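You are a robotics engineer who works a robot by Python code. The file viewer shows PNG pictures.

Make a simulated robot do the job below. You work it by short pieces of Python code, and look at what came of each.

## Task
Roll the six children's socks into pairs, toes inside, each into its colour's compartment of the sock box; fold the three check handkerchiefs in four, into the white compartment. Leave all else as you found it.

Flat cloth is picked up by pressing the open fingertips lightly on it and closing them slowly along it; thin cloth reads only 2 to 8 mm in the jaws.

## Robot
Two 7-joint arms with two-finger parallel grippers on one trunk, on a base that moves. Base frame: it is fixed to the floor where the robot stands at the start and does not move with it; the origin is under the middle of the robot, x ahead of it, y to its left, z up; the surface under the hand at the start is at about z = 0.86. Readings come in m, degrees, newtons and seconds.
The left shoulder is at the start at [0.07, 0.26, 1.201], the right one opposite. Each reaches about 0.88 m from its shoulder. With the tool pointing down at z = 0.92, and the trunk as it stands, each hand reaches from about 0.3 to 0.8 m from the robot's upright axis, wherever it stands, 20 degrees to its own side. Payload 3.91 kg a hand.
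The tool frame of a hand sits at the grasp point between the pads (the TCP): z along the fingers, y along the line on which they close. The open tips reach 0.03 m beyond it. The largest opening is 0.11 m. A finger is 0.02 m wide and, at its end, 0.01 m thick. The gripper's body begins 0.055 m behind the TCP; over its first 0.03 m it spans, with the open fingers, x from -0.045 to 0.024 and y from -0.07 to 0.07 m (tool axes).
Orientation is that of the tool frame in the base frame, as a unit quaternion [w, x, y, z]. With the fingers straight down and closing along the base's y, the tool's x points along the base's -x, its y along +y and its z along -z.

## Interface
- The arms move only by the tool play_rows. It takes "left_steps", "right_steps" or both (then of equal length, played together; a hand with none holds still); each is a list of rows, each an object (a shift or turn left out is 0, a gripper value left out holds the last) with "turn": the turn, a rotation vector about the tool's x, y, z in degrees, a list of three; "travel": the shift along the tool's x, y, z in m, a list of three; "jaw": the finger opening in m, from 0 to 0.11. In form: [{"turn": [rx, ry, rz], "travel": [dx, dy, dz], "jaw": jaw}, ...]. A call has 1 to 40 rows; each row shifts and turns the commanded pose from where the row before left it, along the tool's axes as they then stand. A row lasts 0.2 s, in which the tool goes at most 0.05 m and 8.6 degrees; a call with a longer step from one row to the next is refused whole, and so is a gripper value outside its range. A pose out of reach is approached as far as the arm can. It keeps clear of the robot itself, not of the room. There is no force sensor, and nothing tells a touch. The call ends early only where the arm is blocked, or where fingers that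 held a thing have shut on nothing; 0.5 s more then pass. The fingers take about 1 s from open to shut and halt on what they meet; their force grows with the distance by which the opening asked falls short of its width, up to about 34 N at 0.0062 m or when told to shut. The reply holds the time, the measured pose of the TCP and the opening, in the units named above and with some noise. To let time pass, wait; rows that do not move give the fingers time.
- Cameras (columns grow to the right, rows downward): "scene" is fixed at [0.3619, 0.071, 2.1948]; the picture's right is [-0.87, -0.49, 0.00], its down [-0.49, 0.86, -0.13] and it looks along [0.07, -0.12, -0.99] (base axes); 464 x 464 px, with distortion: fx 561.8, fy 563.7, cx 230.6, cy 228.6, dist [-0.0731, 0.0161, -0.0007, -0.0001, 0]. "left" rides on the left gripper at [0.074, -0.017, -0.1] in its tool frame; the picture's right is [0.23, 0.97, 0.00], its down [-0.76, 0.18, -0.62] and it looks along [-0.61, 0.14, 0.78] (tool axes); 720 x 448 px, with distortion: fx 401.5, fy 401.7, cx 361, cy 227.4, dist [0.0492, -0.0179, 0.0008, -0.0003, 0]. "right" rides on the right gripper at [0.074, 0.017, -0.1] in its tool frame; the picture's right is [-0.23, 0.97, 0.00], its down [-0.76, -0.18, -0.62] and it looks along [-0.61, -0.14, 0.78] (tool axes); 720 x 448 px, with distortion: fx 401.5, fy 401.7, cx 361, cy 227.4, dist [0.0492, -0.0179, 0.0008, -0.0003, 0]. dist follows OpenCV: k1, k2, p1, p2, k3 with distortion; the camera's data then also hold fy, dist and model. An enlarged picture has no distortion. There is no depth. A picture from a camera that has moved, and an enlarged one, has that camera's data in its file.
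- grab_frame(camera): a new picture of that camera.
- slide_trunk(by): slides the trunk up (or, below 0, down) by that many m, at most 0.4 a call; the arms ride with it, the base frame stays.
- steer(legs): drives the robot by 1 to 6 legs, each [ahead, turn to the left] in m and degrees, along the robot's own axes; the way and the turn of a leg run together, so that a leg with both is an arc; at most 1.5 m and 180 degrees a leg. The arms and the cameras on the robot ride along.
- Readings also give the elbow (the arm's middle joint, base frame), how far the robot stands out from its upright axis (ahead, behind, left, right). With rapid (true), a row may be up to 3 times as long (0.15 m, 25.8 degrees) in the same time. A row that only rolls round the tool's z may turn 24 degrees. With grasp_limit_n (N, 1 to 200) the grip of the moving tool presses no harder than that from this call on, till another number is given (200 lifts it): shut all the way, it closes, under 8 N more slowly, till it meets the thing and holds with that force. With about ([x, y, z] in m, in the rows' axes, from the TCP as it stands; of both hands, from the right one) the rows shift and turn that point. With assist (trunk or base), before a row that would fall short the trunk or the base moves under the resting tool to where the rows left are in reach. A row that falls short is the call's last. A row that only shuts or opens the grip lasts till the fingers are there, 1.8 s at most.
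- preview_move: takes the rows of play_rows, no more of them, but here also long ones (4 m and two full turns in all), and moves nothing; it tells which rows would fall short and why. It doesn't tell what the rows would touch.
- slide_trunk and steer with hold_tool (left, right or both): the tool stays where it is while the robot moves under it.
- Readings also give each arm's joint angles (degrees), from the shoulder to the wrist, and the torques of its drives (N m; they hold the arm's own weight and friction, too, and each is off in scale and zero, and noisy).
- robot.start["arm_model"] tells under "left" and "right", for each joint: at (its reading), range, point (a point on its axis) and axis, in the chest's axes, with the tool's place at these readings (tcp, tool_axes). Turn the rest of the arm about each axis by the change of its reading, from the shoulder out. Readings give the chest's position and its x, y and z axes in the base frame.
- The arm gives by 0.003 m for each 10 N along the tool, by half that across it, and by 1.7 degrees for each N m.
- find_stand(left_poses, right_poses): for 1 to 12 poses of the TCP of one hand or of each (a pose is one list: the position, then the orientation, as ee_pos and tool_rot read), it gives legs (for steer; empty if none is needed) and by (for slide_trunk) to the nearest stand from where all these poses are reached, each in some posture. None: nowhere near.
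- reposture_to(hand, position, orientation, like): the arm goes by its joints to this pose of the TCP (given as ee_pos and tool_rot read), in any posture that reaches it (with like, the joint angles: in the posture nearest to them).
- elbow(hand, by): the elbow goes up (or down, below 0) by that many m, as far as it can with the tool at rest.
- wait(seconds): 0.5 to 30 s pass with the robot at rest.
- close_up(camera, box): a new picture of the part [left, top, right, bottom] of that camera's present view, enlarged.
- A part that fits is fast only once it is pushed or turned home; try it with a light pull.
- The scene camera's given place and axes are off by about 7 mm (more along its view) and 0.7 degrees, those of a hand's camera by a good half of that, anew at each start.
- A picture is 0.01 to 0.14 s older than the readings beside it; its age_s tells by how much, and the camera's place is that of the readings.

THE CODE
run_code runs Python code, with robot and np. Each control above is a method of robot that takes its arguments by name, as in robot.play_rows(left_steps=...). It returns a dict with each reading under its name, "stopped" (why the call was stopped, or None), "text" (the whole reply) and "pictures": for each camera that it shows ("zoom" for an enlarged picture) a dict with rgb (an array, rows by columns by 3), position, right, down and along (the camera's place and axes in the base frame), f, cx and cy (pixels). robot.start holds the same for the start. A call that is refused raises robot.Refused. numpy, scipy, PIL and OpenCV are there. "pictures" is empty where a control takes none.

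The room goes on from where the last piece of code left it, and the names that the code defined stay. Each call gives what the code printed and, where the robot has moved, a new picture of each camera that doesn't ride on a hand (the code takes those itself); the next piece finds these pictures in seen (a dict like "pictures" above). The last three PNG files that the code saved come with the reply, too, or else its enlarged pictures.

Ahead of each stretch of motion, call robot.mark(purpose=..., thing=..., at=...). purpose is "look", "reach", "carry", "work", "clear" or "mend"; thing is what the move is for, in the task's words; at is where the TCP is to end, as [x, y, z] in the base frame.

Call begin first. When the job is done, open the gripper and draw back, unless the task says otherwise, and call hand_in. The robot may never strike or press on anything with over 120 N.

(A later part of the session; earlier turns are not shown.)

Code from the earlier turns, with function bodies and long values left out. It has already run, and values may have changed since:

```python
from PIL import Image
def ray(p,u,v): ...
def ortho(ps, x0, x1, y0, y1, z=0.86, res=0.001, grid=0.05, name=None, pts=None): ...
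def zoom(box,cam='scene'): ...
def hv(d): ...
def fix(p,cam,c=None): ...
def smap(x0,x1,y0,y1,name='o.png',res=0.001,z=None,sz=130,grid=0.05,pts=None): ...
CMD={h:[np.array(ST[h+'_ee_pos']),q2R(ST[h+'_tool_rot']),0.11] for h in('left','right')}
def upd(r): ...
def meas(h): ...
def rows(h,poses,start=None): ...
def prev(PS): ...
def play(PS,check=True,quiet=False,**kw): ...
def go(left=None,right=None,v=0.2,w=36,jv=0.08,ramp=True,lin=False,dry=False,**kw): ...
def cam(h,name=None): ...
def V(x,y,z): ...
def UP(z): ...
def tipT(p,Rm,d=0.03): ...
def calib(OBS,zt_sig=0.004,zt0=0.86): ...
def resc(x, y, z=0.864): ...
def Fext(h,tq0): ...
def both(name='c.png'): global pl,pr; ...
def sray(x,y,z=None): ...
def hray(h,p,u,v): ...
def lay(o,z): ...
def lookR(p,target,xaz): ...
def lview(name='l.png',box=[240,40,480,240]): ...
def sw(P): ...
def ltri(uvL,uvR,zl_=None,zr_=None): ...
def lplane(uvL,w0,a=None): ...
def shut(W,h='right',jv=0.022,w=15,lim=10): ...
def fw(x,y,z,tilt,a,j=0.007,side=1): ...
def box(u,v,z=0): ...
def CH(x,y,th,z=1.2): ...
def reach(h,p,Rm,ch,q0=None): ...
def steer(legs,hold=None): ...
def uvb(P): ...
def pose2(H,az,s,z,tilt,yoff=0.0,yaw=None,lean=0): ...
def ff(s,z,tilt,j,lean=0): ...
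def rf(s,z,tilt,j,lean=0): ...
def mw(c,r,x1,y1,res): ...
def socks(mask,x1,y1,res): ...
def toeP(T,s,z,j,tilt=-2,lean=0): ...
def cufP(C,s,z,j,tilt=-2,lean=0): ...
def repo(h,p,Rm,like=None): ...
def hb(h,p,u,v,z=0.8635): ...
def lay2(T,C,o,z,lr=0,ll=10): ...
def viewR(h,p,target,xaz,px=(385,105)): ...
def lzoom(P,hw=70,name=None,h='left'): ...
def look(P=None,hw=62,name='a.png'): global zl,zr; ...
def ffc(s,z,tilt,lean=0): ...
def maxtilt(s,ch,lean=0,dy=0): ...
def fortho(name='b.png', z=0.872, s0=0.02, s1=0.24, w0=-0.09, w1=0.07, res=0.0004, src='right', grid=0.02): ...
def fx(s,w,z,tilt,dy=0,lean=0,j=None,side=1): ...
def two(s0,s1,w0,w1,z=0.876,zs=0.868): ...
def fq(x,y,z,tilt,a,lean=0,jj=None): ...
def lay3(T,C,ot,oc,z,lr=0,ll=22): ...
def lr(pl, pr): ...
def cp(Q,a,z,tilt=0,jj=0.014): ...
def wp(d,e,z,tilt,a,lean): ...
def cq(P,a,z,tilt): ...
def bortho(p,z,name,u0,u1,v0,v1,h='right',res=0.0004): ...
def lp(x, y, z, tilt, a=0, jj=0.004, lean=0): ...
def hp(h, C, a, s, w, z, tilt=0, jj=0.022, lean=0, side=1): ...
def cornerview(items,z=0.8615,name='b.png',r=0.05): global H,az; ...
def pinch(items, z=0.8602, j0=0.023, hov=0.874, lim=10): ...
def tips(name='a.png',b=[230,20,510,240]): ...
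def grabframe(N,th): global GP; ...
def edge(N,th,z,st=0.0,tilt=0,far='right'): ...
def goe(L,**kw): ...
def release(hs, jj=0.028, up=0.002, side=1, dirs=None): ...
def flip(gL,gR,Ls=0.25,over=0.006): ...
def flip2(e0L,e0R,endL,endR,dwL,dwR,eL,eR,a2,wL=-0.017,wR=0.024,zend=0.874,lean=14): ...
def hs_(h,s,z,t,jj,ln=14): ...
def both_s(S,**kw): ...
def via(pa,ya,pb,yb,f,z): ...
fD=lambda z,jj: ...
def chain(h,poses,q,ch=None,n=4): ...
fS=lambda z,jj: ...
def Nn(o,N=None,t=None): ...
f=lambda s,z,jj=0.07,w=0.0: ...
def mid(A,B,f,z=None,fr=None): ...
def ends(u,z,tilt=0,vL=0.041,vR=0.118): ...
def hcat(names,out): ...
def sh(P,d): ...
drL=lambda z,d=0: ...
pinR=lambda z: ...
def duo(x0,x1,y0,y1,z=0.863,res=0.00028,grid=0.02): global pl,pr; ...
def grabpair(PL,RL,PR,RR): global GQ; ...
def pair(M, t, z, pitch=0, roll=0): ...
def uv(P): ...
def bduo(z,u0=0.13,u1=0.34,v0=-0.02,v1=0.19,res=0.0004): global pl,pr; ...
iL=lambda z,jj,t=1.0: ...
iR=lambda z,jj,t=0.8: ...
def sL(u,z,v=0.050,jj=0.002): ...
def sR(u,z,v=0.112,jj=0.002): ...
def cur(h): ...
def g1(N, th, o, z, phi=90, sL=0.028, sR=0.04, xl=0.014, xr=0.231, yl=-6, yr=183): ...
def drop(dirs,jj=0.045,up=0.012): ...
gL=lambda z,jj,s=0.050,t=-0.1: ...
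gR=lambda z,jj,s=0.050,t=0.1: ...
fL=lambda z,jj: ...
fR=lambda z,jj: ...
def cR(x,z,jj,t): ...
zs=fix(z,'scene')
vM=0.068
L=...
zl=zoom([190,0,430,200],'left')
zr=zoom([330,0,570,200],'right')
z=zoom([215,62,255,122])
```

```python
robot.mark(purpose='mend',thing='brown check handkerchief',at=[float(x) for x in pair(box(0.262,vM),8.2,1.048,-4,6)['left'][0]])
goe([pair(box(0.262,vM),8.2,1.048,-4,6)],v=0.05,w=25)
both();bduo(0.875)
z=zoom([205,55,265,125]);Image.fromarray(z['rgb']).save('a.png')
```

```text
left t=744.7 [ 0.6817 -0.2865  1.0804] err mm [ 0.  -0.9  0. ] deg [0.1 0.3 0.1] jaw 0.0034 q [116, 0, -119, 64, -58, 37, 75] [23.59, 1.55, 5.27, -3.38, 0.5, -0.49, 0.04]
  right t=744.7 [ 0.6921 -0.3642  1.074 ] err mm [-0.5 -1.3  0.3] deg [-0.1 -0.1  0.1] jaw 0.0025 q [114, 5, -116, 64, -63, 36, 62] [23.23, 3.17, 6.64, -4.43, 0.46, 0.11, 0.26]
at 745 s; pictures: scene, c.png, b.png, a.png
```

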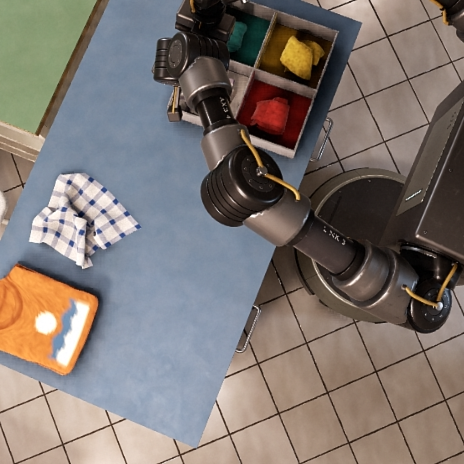

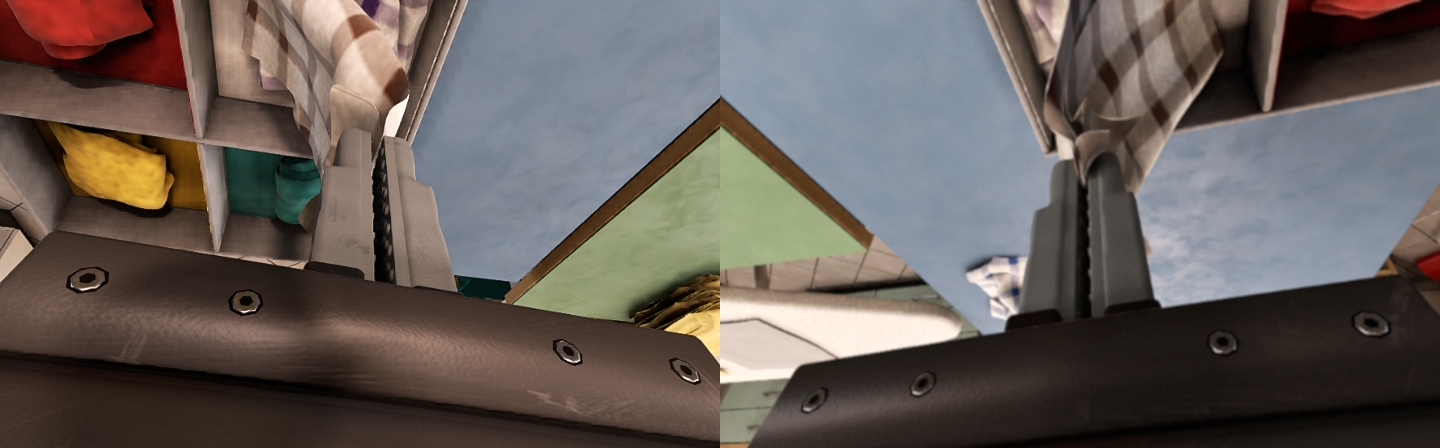

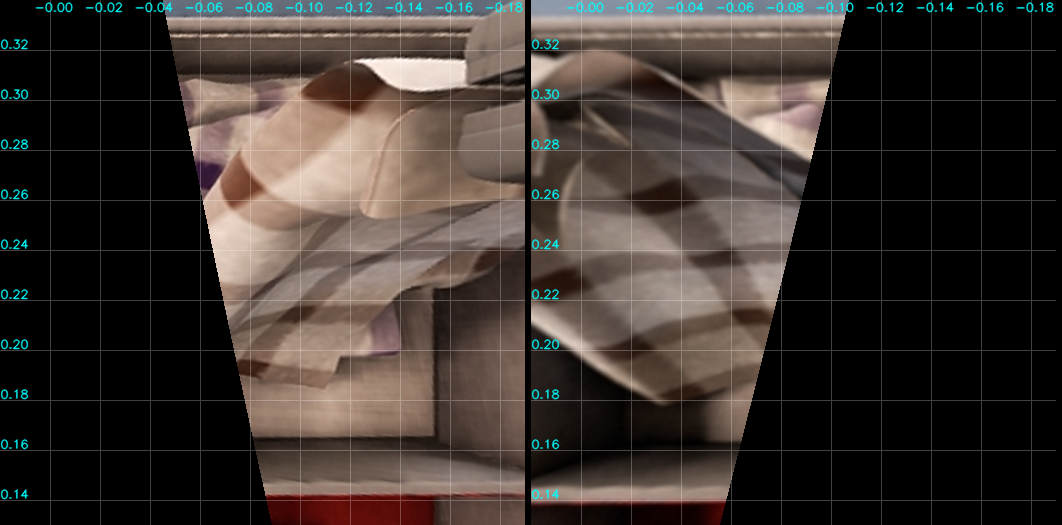

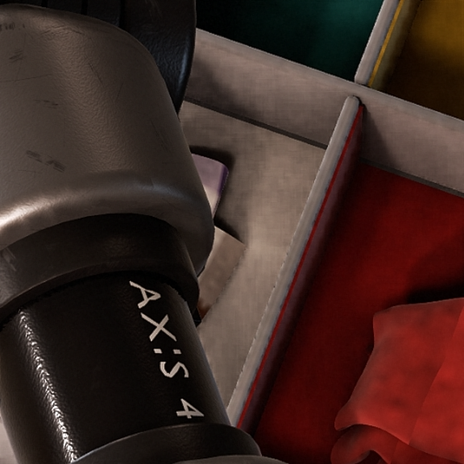

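```python
zl=zoom([220,10,380,170],'left');zr=zoom([300,0,480,160],'right')
Image.fromarray(np.hstack([zl['rgb'],zr['rgb']])).save('a.png')
```

```text
at 745 s; pictures: a.png
```

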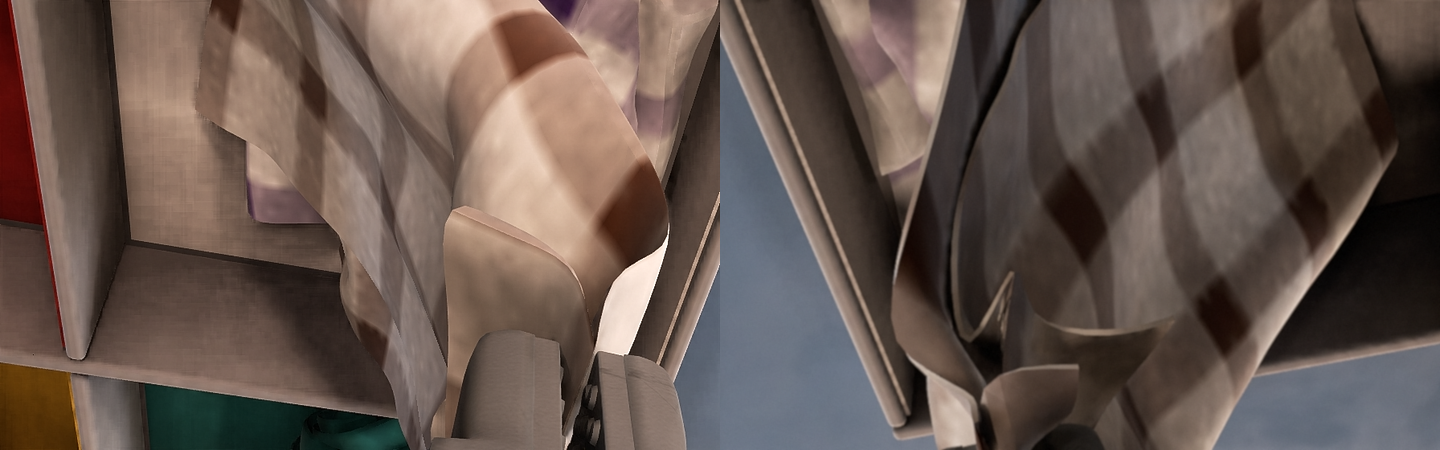

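```python
L=[pair(box(0.25,vM),8.2,1.09,-3,6),pair(box(0.215,vM),8.2,1.112,-1,6),pair(box(0.176,vM),8.2,1.104,0,6),pair(box(0.170,vM),8.2,1.074,0,6)]
robot.mark(purpose='mend',thing='brown check handkerchief',at=[float(x) for x in L[-1]['left'][0]])
goe(L,v=0.06,w=25)
both()
z=zoom([185,55,265,135]);Image.fromarray(z['rgb']).save('a.png')
```

```text
left t=748.1 [ 0.592  -0.2997  1.1067] err mm [-0.6 -1.2  0.3] deg [ 0.1  0.1 -0.1] jaw 0.0034 q [120, 7, -109, 86, -62, 32, 89] [21.72, 0.92, 6.27, -3.37, 0.52, -0.33, -0.07]
  right t=748.1 [ 0.6037 -0.3773  1.0998] err mm [ 0.2 -1.5  0. ] deg [ 0.  -0.1  0.3] jaw 0.0025 q [117, 14, -106, 88, -67, 31, 75] [21.57, 1.53, 6.63, -4.1, 0.63, 0.22, 0.12]
at 748 s; pictures: scene, c.png, a.png
```

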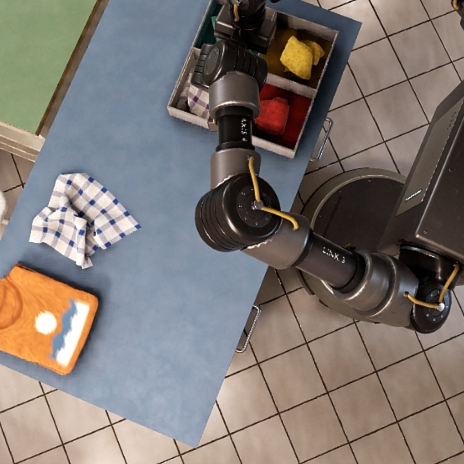

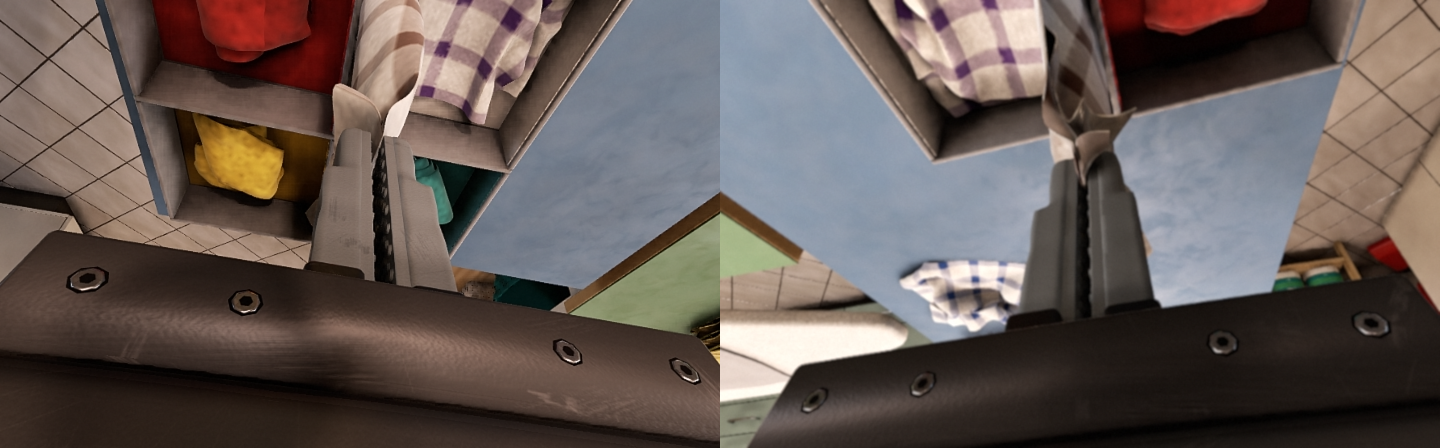

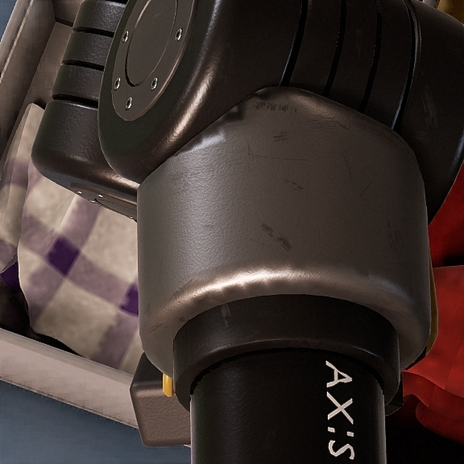

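```python
L=[pair(box(0.182,vM),8.2,1.066,0,6),pair(box(0.218,vM),8.2,1.057,-2,6),pair(box(0.258,vM),8.2,1.034,-4,6)]
robot.mark(purpose='work',thing='brown check handkerchief',at=[float(x) for x in L[-1]['left'][0]])
goe(L,v=0.06,w=25)
both();bduo(0.875)
zl=zoom([200,0,400,170],'left');z=zoom([205,55,265,125]);Image.fromarray(zl['rgb']).save('a.png');Image.fromarray(z['rgb']).save('o.png');hcat(['a.png','o.png'],'a.png')
```

```text
left t=750.6 [ 0.6777 -0.2874  1.0664] err mm [-0.  -1.2  0. ] deg [ 0.1 -0.  -0.1] jaw 0.0034 q [114, 1, -117, 66, -58, 33, 76] [23.78, 1.7, 5.29, -2.93, 0.55, -0.44, 0.0]
  right t=750.6 [ 0.6893 -0.3645  1.0592] err mm [ 0.7 -1.  -0.5] deg [-0.2  0.1  0.2] jaw 0.0025 q [112, 6, -114, 65, -63, 33, 61] [24.5, 1.77, 6.38, -3.93, 0.59, 0.21, 0.2]
at 751 s; pictures: scene, c.png, b.png, a.png
```

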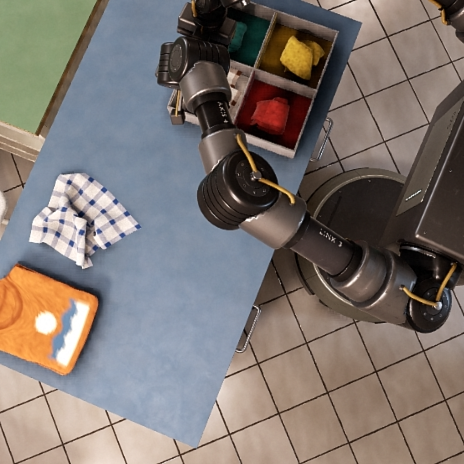

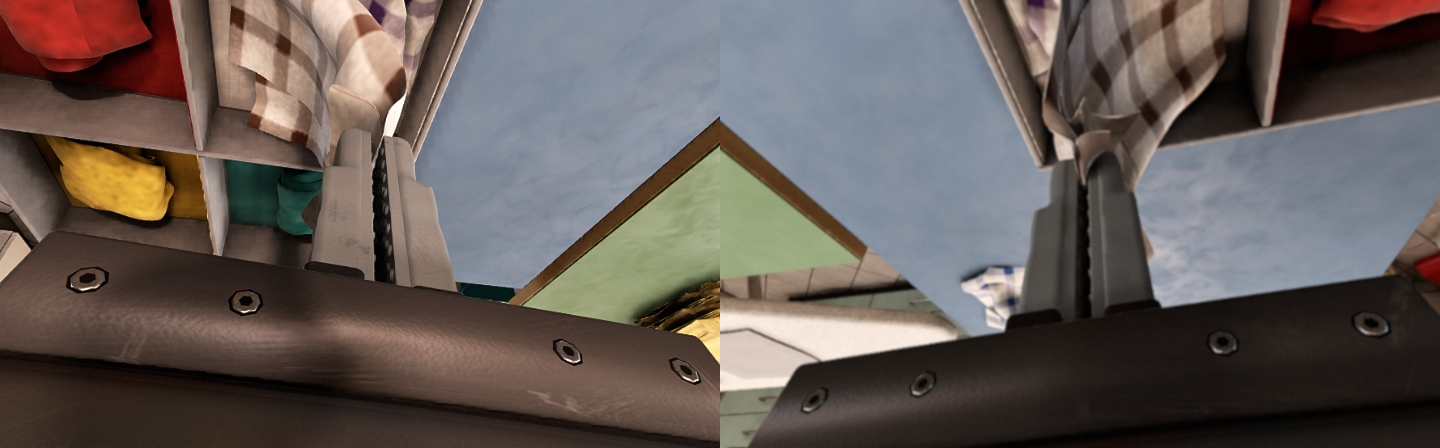

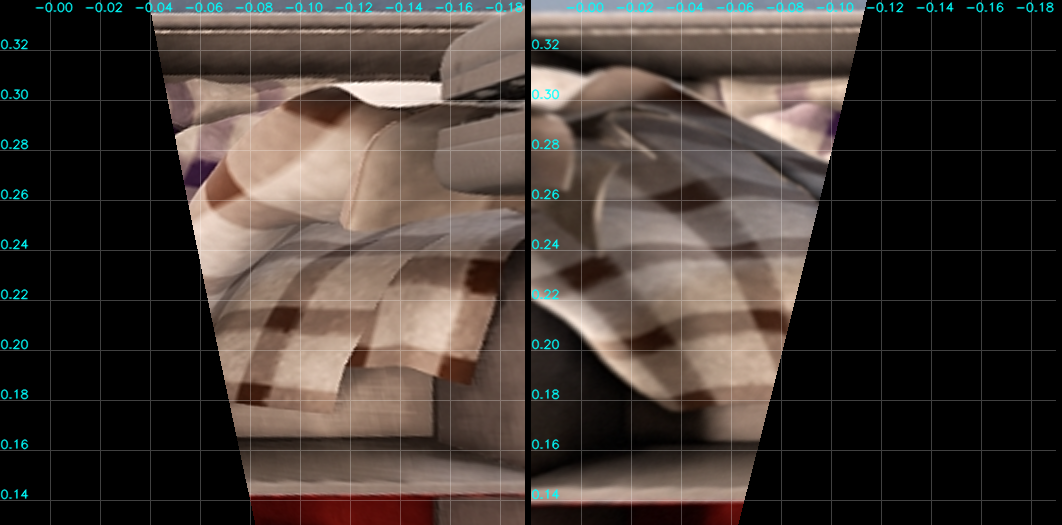

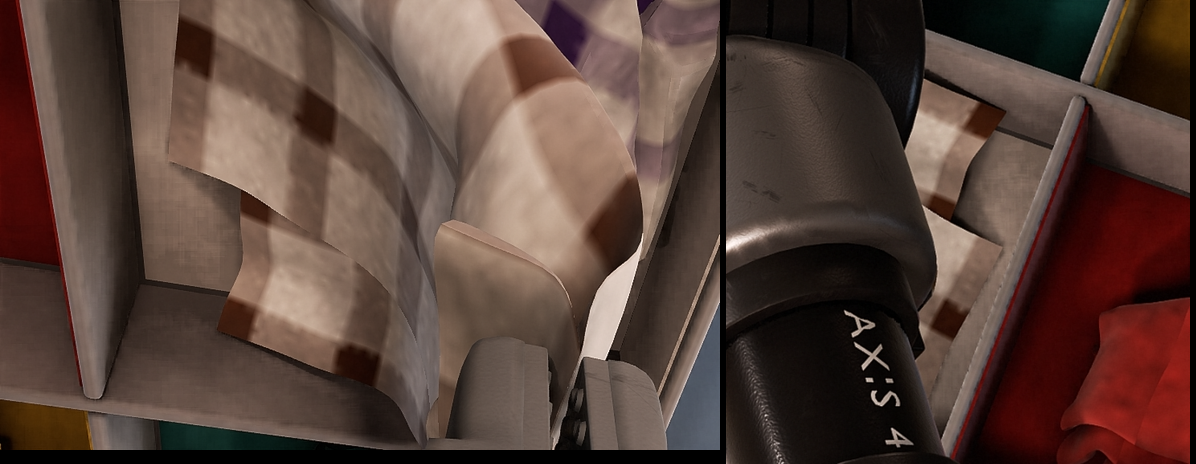

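```python
L=[pair(box(0.245,vM),8.2,1.09,-3,6),pair(box(0.225,vM),8.2,1.15,-2,6)]
robot.mark(purpose='mend',thing='brown check handkerchief',at=[0.64,-0.11,1.10])
goe(L,v=0.1,w=25)
steer([[0,26.5]])
both()
```

```text
left t=752.8 [ 0.6455 -0.2919  1.1828] err mm [-0.5 -1.1  0.4] deg [ 0.2 -0.2  0. ] jaw 0.0034 q [126, 0, -116, 65, -65, 46, 75] [21.72, 2.36, 4.46, -4.24, 0.48, -0.31, -0.07]
  right t=752.8 [ 0.657  -0.3693  1.1759] err mm [ 0.  -1.2  0.2] deg [0.2 0.  0.2] jaw 0.0025 q [124, 5, -114, 65, -71, 46, 60] [21.7, 3.14, 5.35, -5.5, 0.6, 0.32, 0.1]
steer None [0.0424, -0.3496, 30.0] [0.0453, -0.348, 1.2026]
  left t=754.9 [ 0.5589 -0.0313  1.1823] err mm [-8.710e+01  2.595e+02 -1.000e-01] deg [ 0.3 -0.  26.4] jaw 0.0034 q [126, 0, -116, 65, -65, 46, 75] 
  right t=754.9 [ 0.6042 -0.0958  1.1758] err mm [-5.280e+01  2.723e+02  1.000e-01] deg [ 0.4  0.1 26.5] jaw 0.0025 q [124, 5, -114, 65, -71, 46, 61]
at 756 s; pictures: scene, c.png
```

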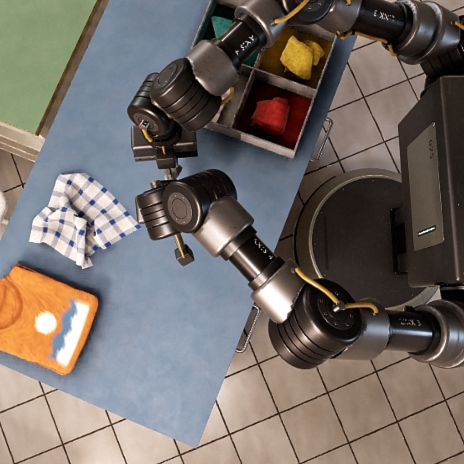

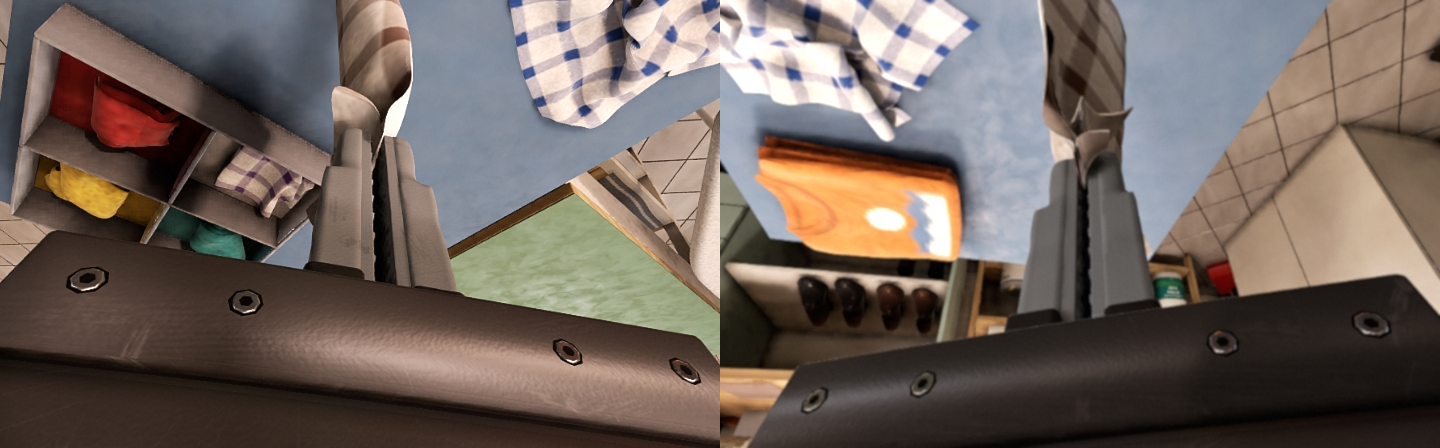

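```python
yM=-0.112
L=[pair(V(0.612,-0.09,0),18,1.115,-6,6),pair(V(0.635,yM,0),5,1.075,-9,6),pair(V(0.622,yM,0),4,1.056,-8,6),pair(V(0.585,yM,0),4,1.042,-5,6),pair(V(0.535,yM,0),4,1.0,-2,5),pair(V(0.487,yM,0),5,0.94,0,3),pair(V(0.458,yM,0),7,0.897,0,1)]
robot.mark(purpose='mend',thing='brown check handkerchief',at=[float(x) for x in L[-1]['left'][0]])
goe(L,v=0.09,w=25)
both()
smap(0.38,0.70,-0.26,0.0,'o.png',res=0.0005,sz=80,z=0.864,grid=0.02)
```

```text
left t=761.7 [ 0.4524 -0.0732  0.9272] err mm [-0.9 -0.1  0.5] deg [ 0.3 -0.1  0.1] jaw 0.0034 q [106, 9, -120, 99, -48, 16, 68] [22.24, -0.12, 6.71, -1.25, 0.35, -0.25, -0.06]
  right t=761.7 [ 0.4621 -0.1502  0.9259] err mm [-0.6  0.7  0.3] deg [-0.1 -0.2 -0.1] jaw 0.0025 q [98, 14, -106, 114, -63, -6, 122] [19.97, 1.33, 8.21, -1.43, 0.59, 0.15, 0.25]
at 762 s; pictures: scene, c.png, o.png
```

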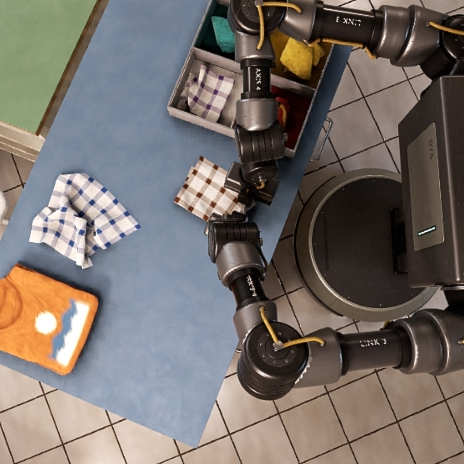

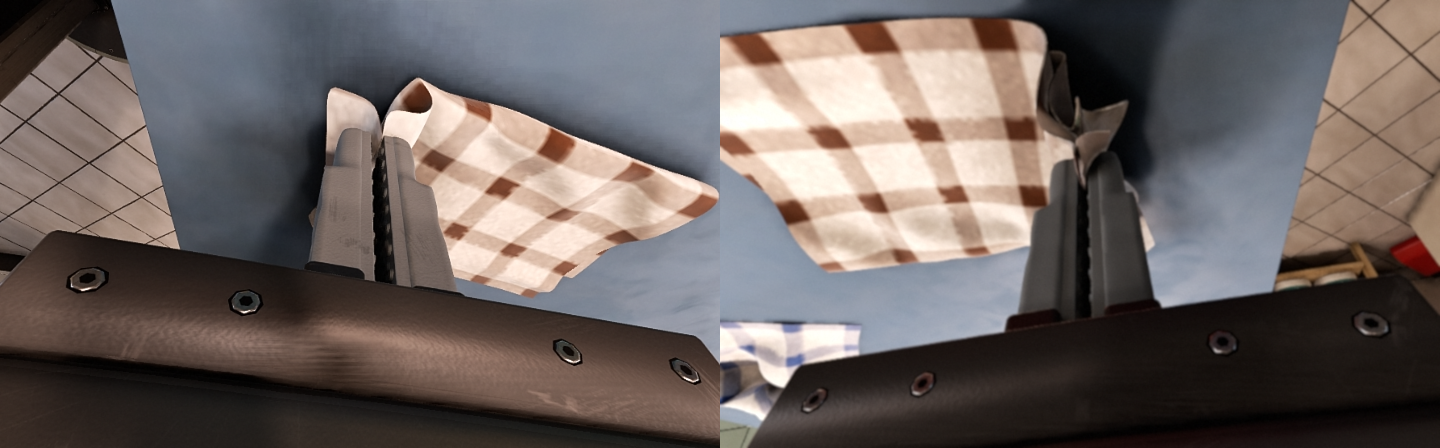

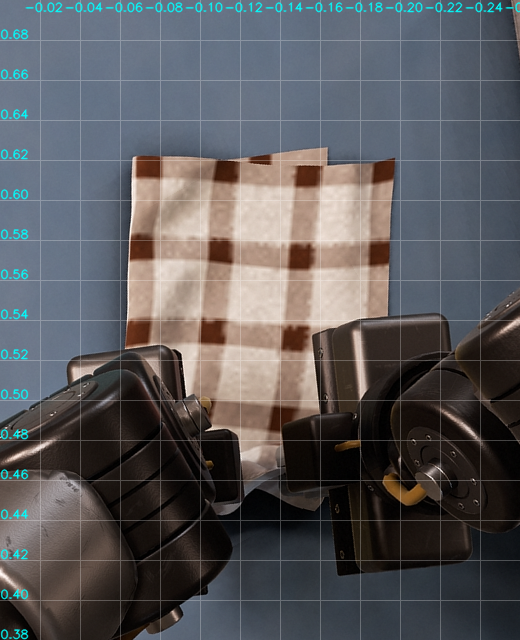

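```python
goe([pair(V(0.428,yM,0),7,0.894,0,1)],v=0.05,quiet=True)
both('a.png')
robot.mark(purpose='clear',thing='brown check handkerchief',at=[float(x) for x in CMD['left'][0]+UP(0.012)])
drop({'left':hv(7),'right':hv(7)},jj=0.05,up=0.014)
both();duo(0.35,0.50,-0.21,-0.03,res=0.0003)
```

```text
at 765 s; pictures: scene, c.png, b.png
```

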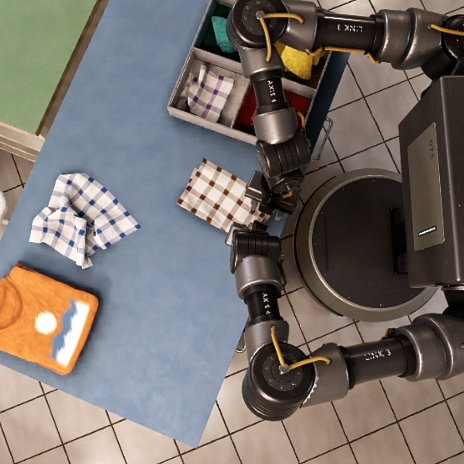

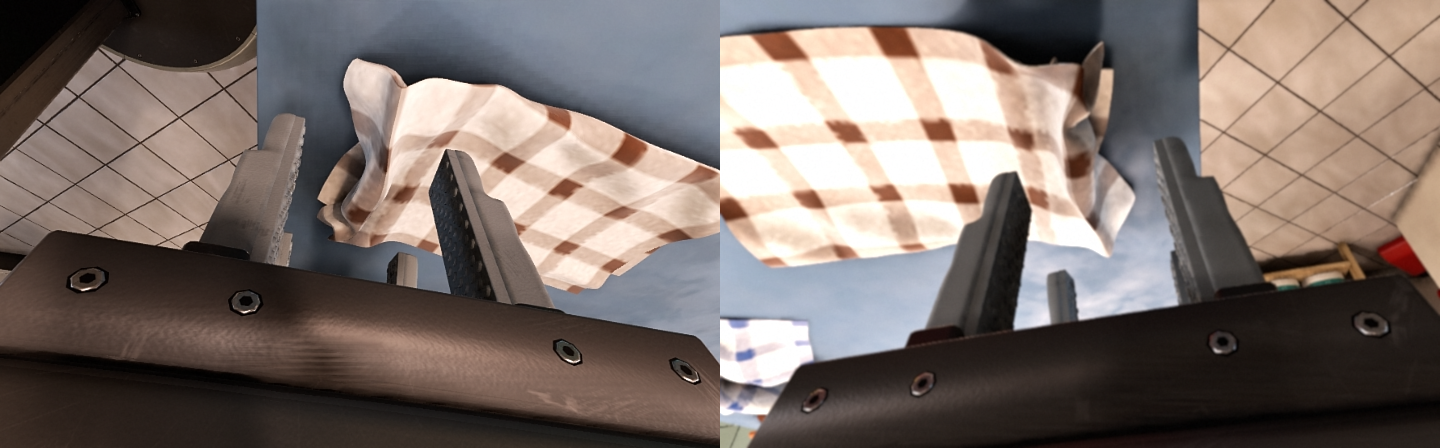

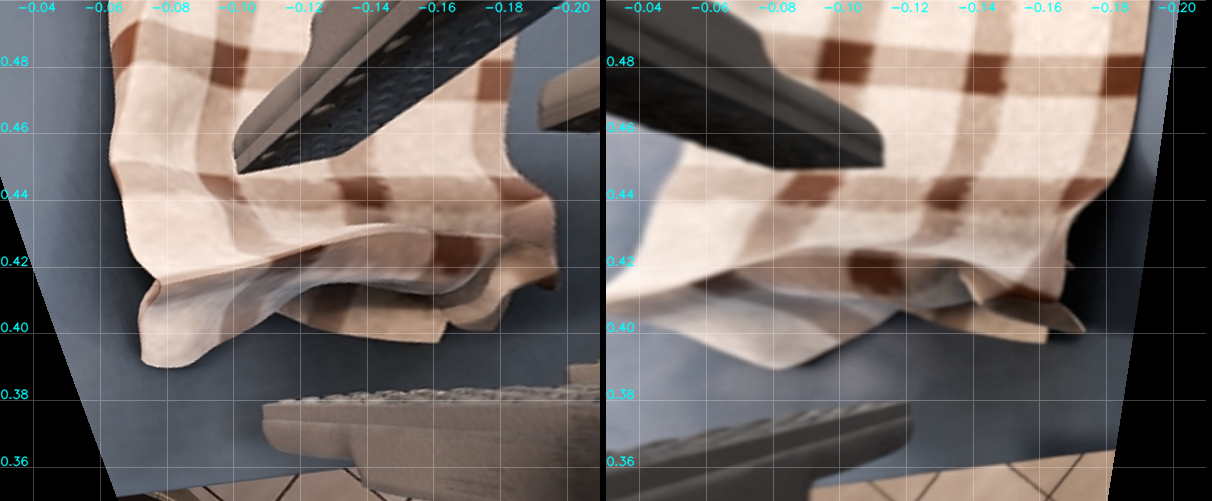

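```python
FL={'left':0,'right':180}
def tL(x,z,y=-0.085,jj=0.002,ln=-11,a=5): return hp('left',V(x,y,0),a,0,0,z+0.0019,0,jj,ln,0)
def tR(x,z,y=-0.150,jj=0.002,ln=11,a=5): return hp('right',V(x,y,0),a,0,0,z+0.0019,0,jj,ln,0)
robot.mark(purpose='mend',thing='brown check handkerchief',at=[float(x) for x in tR(0.44,0.861)[0]])
go(left=[tL(0.408,0.905,jj=0.0)],right=[tR(0.414,0.905,jj=0.0)],v=0.05,jv=0.08,quiet=True)
tips('a.png',[200,0,520,240])
go(left=[tL(0.409,0.89,jj=0),tL(0.414,0.88,jj=0),tL(0.419,0.871,jj=0)],right=[tR(0.417,0.89,jj=0),tR(0.43,0.881,jj=0),tR(0.438,0.872,jj=0)],v=0.03)
tips('b.png',[200,0,520,240])
```

```text
left t=769.2 [ 0.4177 -0.0785  0.9027] err mm [-0.8  0.8  0.4] deg [-0.1  0.1  0. ] jaw 0.0 q [104, 9, -121, 106, -48, 10, 71] [21.01, 0.05, 6.34, -0.36, 0.36, -0.31, -0.02]
  right t=769.2 [ 0.4375 -0.1546  0.9033] err mm [-1.   1.1 -0. ] deg [ 0.2 -0.2  0.2] jaw 0.0 q [96, 10, -107, 115, -64, -8, 128] [17.65, 1.02, 7.66, -1.03, 0.36, 0.09, 0.0]
at 769 s; pictures: scene, a.png, b.png
```

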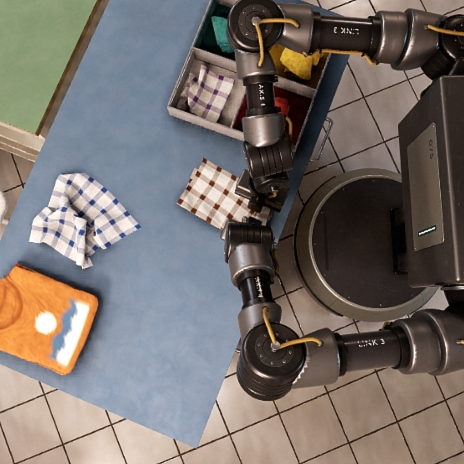

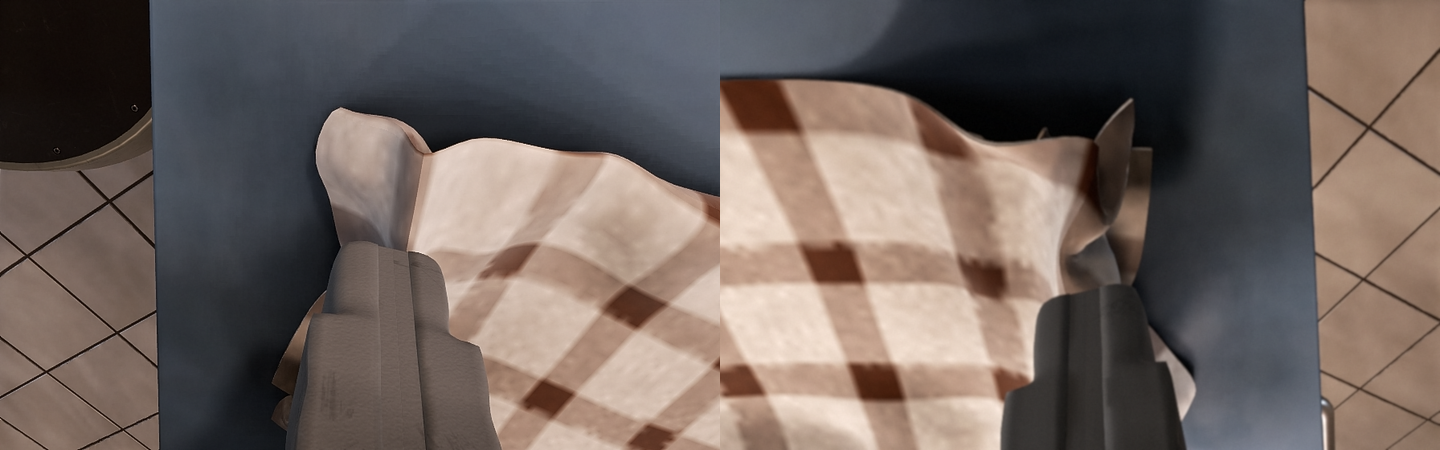

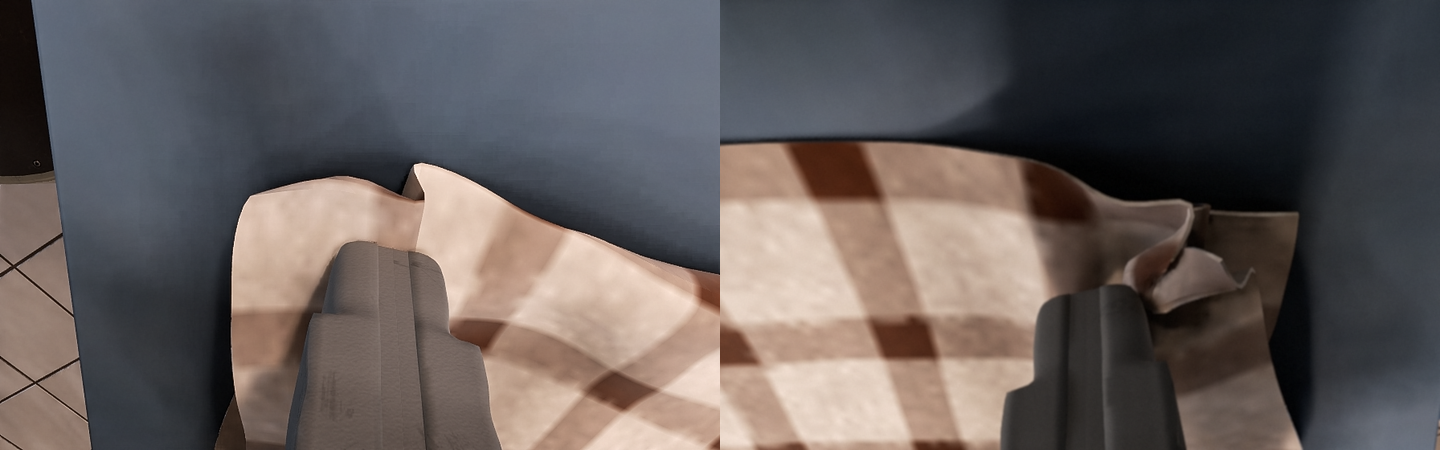

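```python
go(left=[tL(0.421,0.8605,jj=0)],right=[tR(0.441,0.8605,jj=0)],v=0.03)
upd(robot.wait(seconds=1.5))
tips('a.png',[200,0,520,240])
go(left=[tL(0.421,0.885,jj=0),tL(0.46,0.925,-0.08,jj=0.01,ln=-14)],right=[tR(0.441,0.885,jj=0),tR(0.48,0.925,-0.155,jj=0.01,ln=14)],v=0.1)
both();duo(0.35,0.66,-0.22,-0.03,res=0.0004)
```

```text
left t=770.1 [ 0.42   -0.0793  0.8945] err mm [-0.5 -0.   2.7] deg [-0.3 -0.1  0.1] jaw 0.0 q [103, 9, -122, 105, -48, 9, 70] [18.61, 0.3, 4.17, 0.07, -0.05, -0.43, 0.0]
  right t=770.1 [ 0.4408 -0.1548  0.893 ] err mm [-0.7  0.9  1.2] deg [ 0.2 -0.2  0.2] jaw 0.0 q [95, 10, -108, 114, -64, -9, 126] [18.25, 1.06, 7.61, -1.03, 0.26, 0.26, 0.29]
  left t=773.2 [ 0.4584 -0.072   0.956 ] err mm [-1.   0.8 -0. ] deg [-0.1 -0.1  0.1] jaw 0.0081 q [109, 9, -119, 99, -48, 21, 68] [21.25, 0.74, 6.65, -1.15, 0.58, -0.41, 0.0]
  right t=773.2 [ 0.4801 -0.1607  0.9568] err mm [-0.5  1.5  0.8] deg [-0.3  0.1 -0. ] jaw 0.0081 q [102, 17, -104, 114, -64, -1, 122] [19.23, 0.37, 7.56, -1.7, 0.54, 0.01, 0.25]
at 773 s; pictures: scene, c.png, b.png
```

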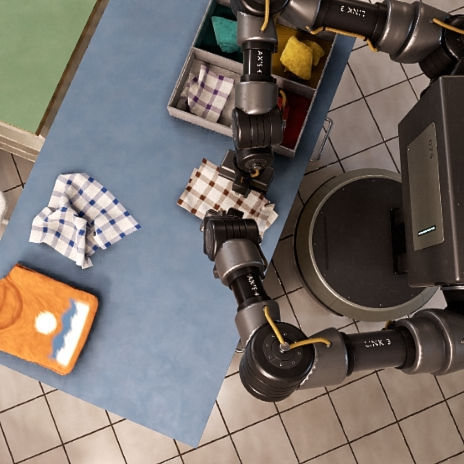

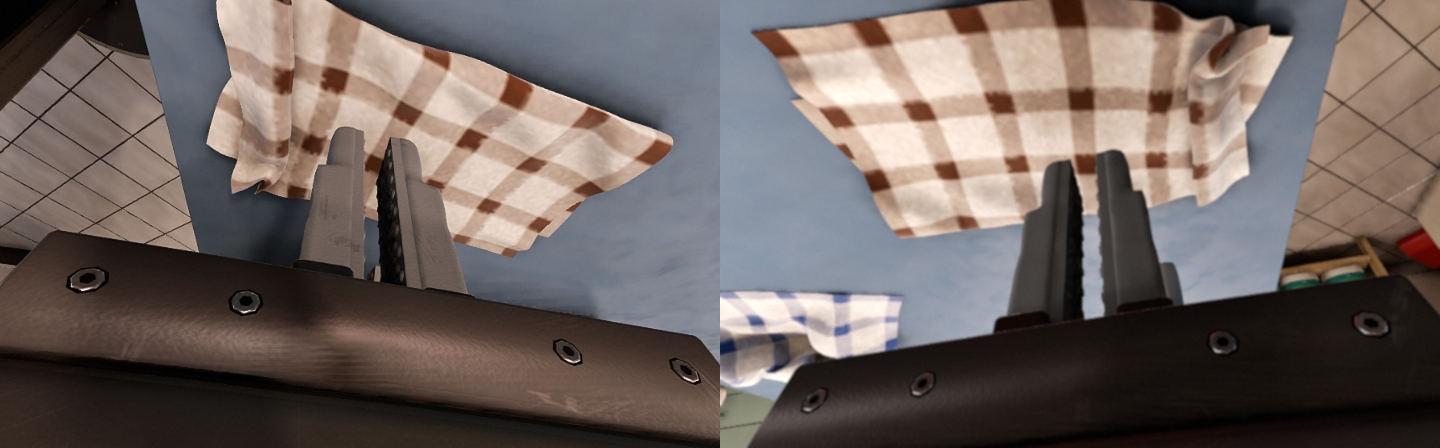

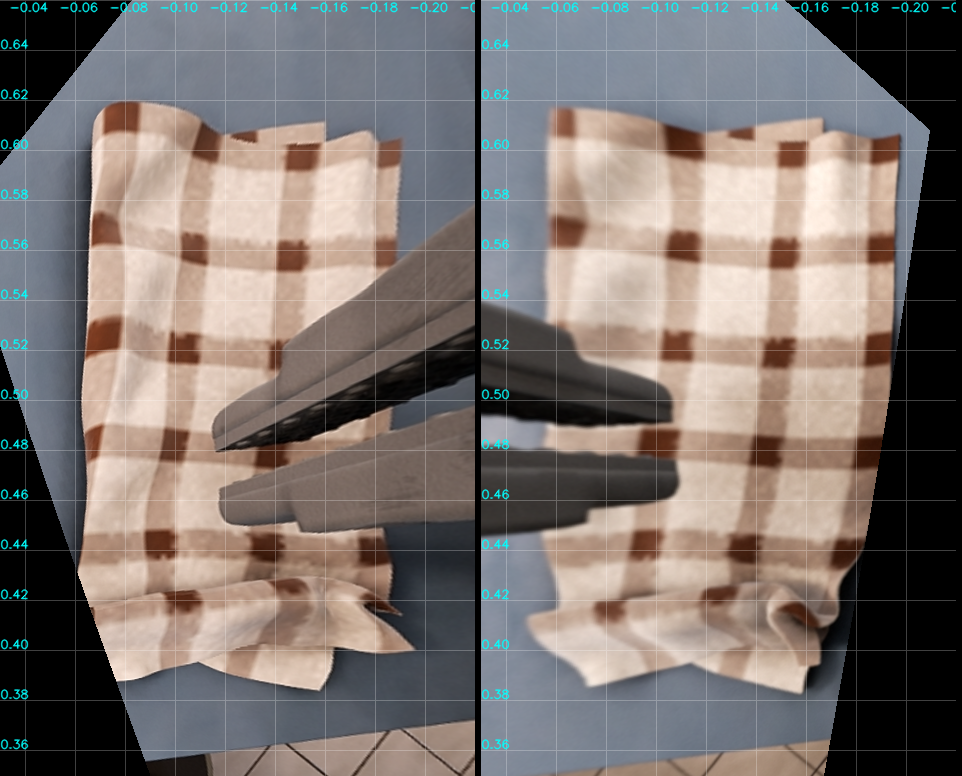

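```python
FL={'left':180,'right':0}
pinR=lambda z:hp('right',V(0.6145,-0.149,0),180,0,0,z+0.0029,4,0.012,-14)
drL=lambda z,d=0:hp('left',V(0.585,-0.113,0),180,0,d,z+0.0046,0,0.008,28,0)
robot.mark(purpose='mend',thing='brown check handkerchief',at=[float(x) for x in drL(0.8606,0.032)[0]])
AL,AR=cur('left'),cur('right')
go(left=[mid(AL,drL(0.885),0.75,0.945,0.9),drL(0.885)],right=[mid(AR,pinR(0.872),0.8,0.94),pinR(0.872)],v=0.12)
pr=cam('right');ortho([fix(pr,'right')],0.55,0.66,-0.22,-0.08,z=0.862,res=0.00025,grid=0.01,name='b.png')
both()
```

```text
left t=775.3 [ 0.5844 -0.0985  0.9164] err mm [-0.6  0.4  0.3] deg [-0.1 -0.1 -0.1] jaw 0.0081 q [97, -6, -124, 54, -41, 46, 48] [25.08, 0.41, 5.32, -2.46, 0.66, -0.19, 0.03]
  right t=775.3 [ 0.6178 -0.1553  0.9043] err mm [-0.7  1.  -0.1] deg [0.1 0.1 0.1] jaw 0.012 q [96, 20, -110, 90, -59, 0, 100] [22.13, 1.56, 7.91, -1.71, 0.6, -0.06, 0.27]
at 775 s; pictures: scene, b.png, c.png
```

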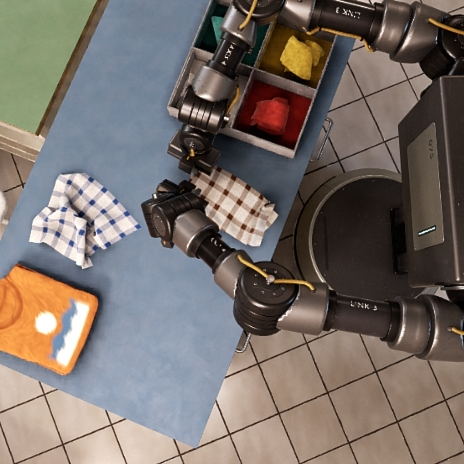

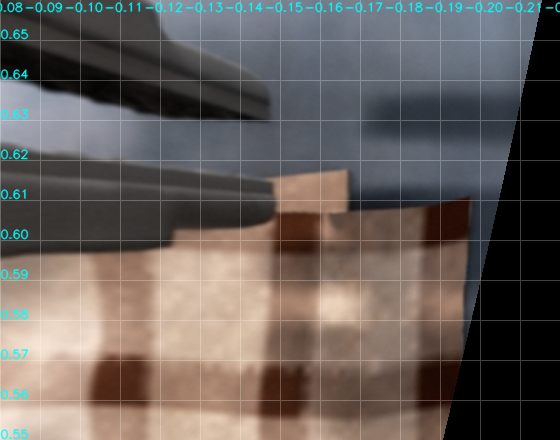

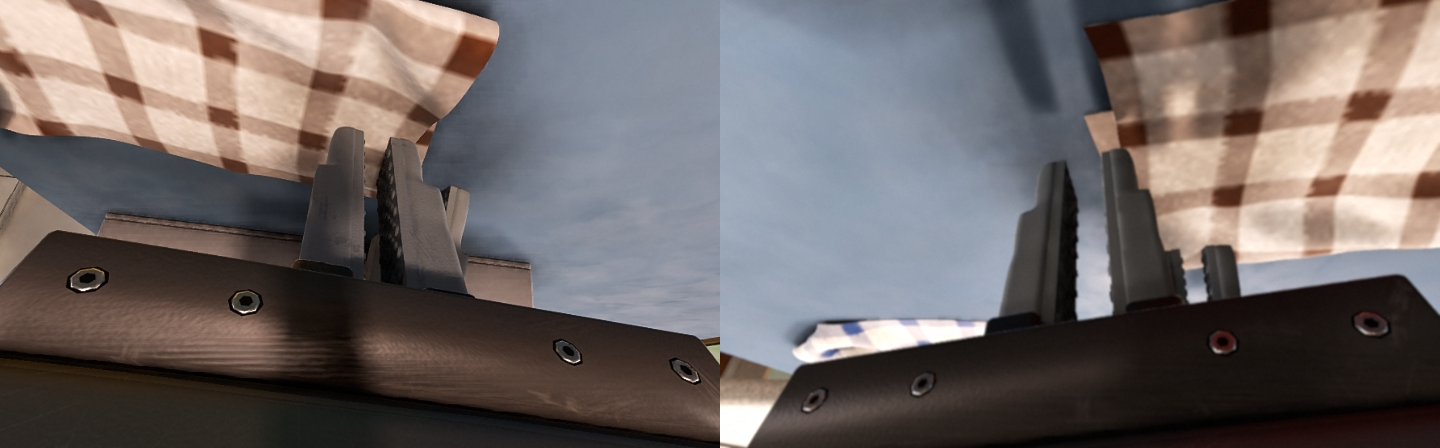

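```python
pinR=lambda z:hp('right',V(0.620,-0.152,0),180,0,0,z+0.0029,4,0.012,-14)
go(left=[drL(0.872),drL(0.8606)],right=[pinR(0.867),pinR(0.8595)],v=0.04)
go(left=[drL(0.8606,0.030)],v=0.025)
pr=cam('right');ortho([fix(pr,'right')],0.53,0.66,-0.22,-0.04,z=0.862,res=0.0003,grid=0.01,name='b.png')
both()
```

```text
left t=776.7 [ 0.5844 -0.0985  0.8928] err mm [-0.6  0.4  1.1] deg [-0.1 -0.1 -0.2] jaw 0.0081 q [94, -7, -125, 52, -40, 46, 47] [23.86, -0.11, 4.15, -1.68, 0.43, -0.26, 0.0]
  right t=776.7 [ 0.6236 -0.1586  0.8935] err mm [-0.4  0.7  1.6] deg [0.1 0.1 0.1] jaw 0.0118 q [95, 21, -111, 89, -58, -1, 98] [20.9, 1.96, 7.0, -1.02, 0.28, 0.21, 0.32]
  left t=778.5 [ 0.5842 -0.0684  0.8928] err mm [-0.8  0.5  1.1] deg [-0.1 -0.3 -0.1] jaw 0.0081 q [94, -6, -127, 50, -40, 49, 44] [23.73, -0.1, 3.33, -2.96, 0.29, -0.41, -0.01]
at 779 s; pictures: scene, b.png, c.png
```

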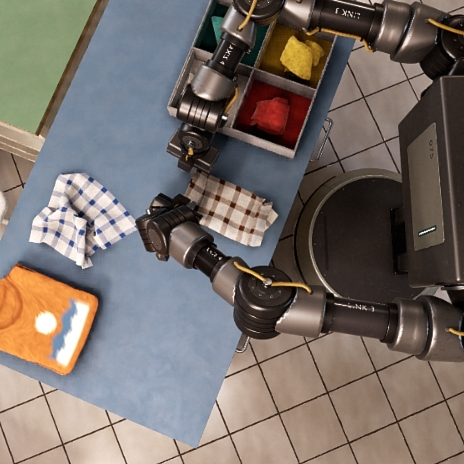

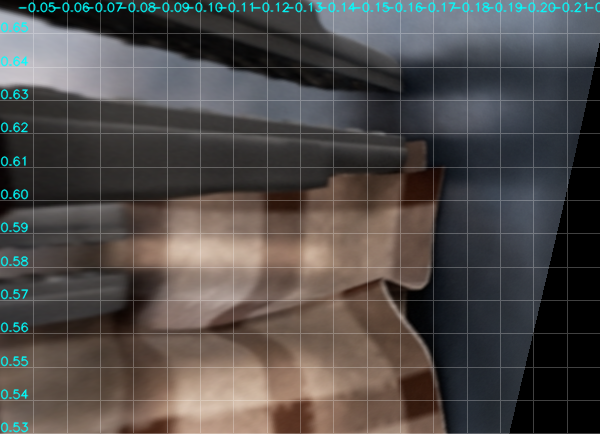

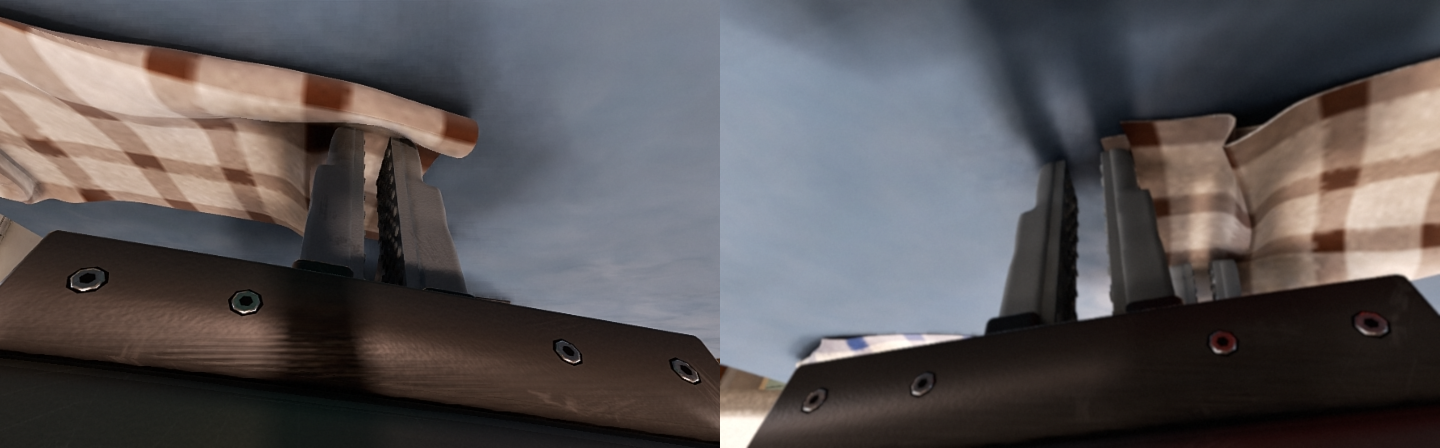

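```python
FL={'left':0,'right':180}
def mL(x,y,z,jj,a,t=0): return hp('left',V(x,y,0),a,0,0,z+0.0024,t,jj,-14,0)
def mR(x,y,z,jj,a,t=0): return hp('right',V(x,y,0),a,0,0,z+0.0024,t,jj,14,0)
BL,BR=mL(0.505,-0.078,0.92,0.07,2),mR(0.508,-0.15,0.92,0.07,2)
robot.mark(purpose='reach',thing='brown check handkerchief',at=[float(x) for x in BL[0]])
go(left=[drL(0.872,0.030),drL(0.905,0.033),BL],right=[sh(pinR(0.872),V(0.003,0,0)),sh(pinR(0.908),V(0.002,0,0)),BR],v=0.11,jv=0.07)
both();duo(0.35,0.66,-0.22,-0.02,res=0.0004)
```

```text
PREVIEW 53 left hand would fall short: row 19, 20, 21 (row 19: joint 2, 7 at its end (1 is at the shoulder); short by 0.001 m and 5.0 degrees; another posture of the arm reaches the last pose; with assist the robot looks for a place from which the rows are in reach)
Traceback (most recent call last):
  File "code319", line 6, in <module>
    go(left=[drL(0.872,0.030),drL(0.905,0.033),BL],right=[sh(pinR(0.872),V(0.003,0,0)),sh(pinR(0.908),V(0.002,0,0)),BR],v=0.11,jv=0.07)
    ~~^^^^^^^^^^^^^^^^^^^^^^^^^^^^^^^^^^^^^^^^^^^^^^^^^^^^^^^^^^^^^^^^^^^^^^^^^^^^^^^^^^^^^^^^^^^^^^^^^^^^^^^^^^^^^^^^^^^^^^^^^^^^^^^^^
  File "code8", line 71, in go
    return play(PS,**kw)
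  File "code8", line 57, in play
    if 'fall short' in t: print('PREVIEW',n,t);raise RuntimeError('short')
                                               ^^^^^^^^^^^^^^^^^^^^^^^^^^^
RuntimeError: short
at 779 s; pictures: scene
```

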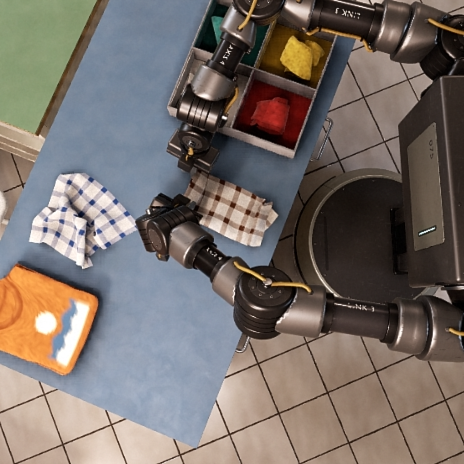

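```python
def pp(h,P,z,jj,a,t=0,ln=14):
    # side-by-side pose, camera outward, closing along a (about 0), body leaning outward by ln; t>0 leans toward a
    return (*pose2(V(P[0],P[1],0),a,0,z+0.01*np.sin(np.radians(ln)),t,0,a-90+(0 if h=='left' else 180),-ln if h=='left' else ln),jj)
BL,BR=pp('left',(0.505,-0.078),0.92,0.07,2),pp('right',(0.508,-0.15),0.92,0.07,2)
AL,AR=cur('left'),cur('right')
go(left=[sh(AL,UP(0.012)),sh(AL,V(0,0.003,0.045)),BL],right=[sh(AR,V(0.003,0,0.012)),sh(AR,V(0.002,0,0.048)),BR],v=0.11,jv=0.07)
both();duo(0.35,0.66,-0.22,-0.02,res=0.0004)
```

```text
left t=781.2 [ 0.5045 -0.0702  0.951 ] err mm [-0.2  0.5 -0.5] deg [-0.1 -0.1  0.1] jaw 0.0703 q [108, 3, -121, 85, -48, 27, 59] [23.1, 0.21, 5.83, -2.22, 0.45, -0.22, -0.06]
  right t=781.2 [ 0.5081 -0.1562  0.9516] err mm [-0.2  1.1  0.1] deg [-0.2  0.1 -0.2] jaw 0.0706 q [101, 18, -105, 110, -63, -1, 120] [20.11, -0.21, 8.23, -3.08, 0.55, 0.19, 0.11]
at 781 s; pictures: scene, c.png, b.png
```

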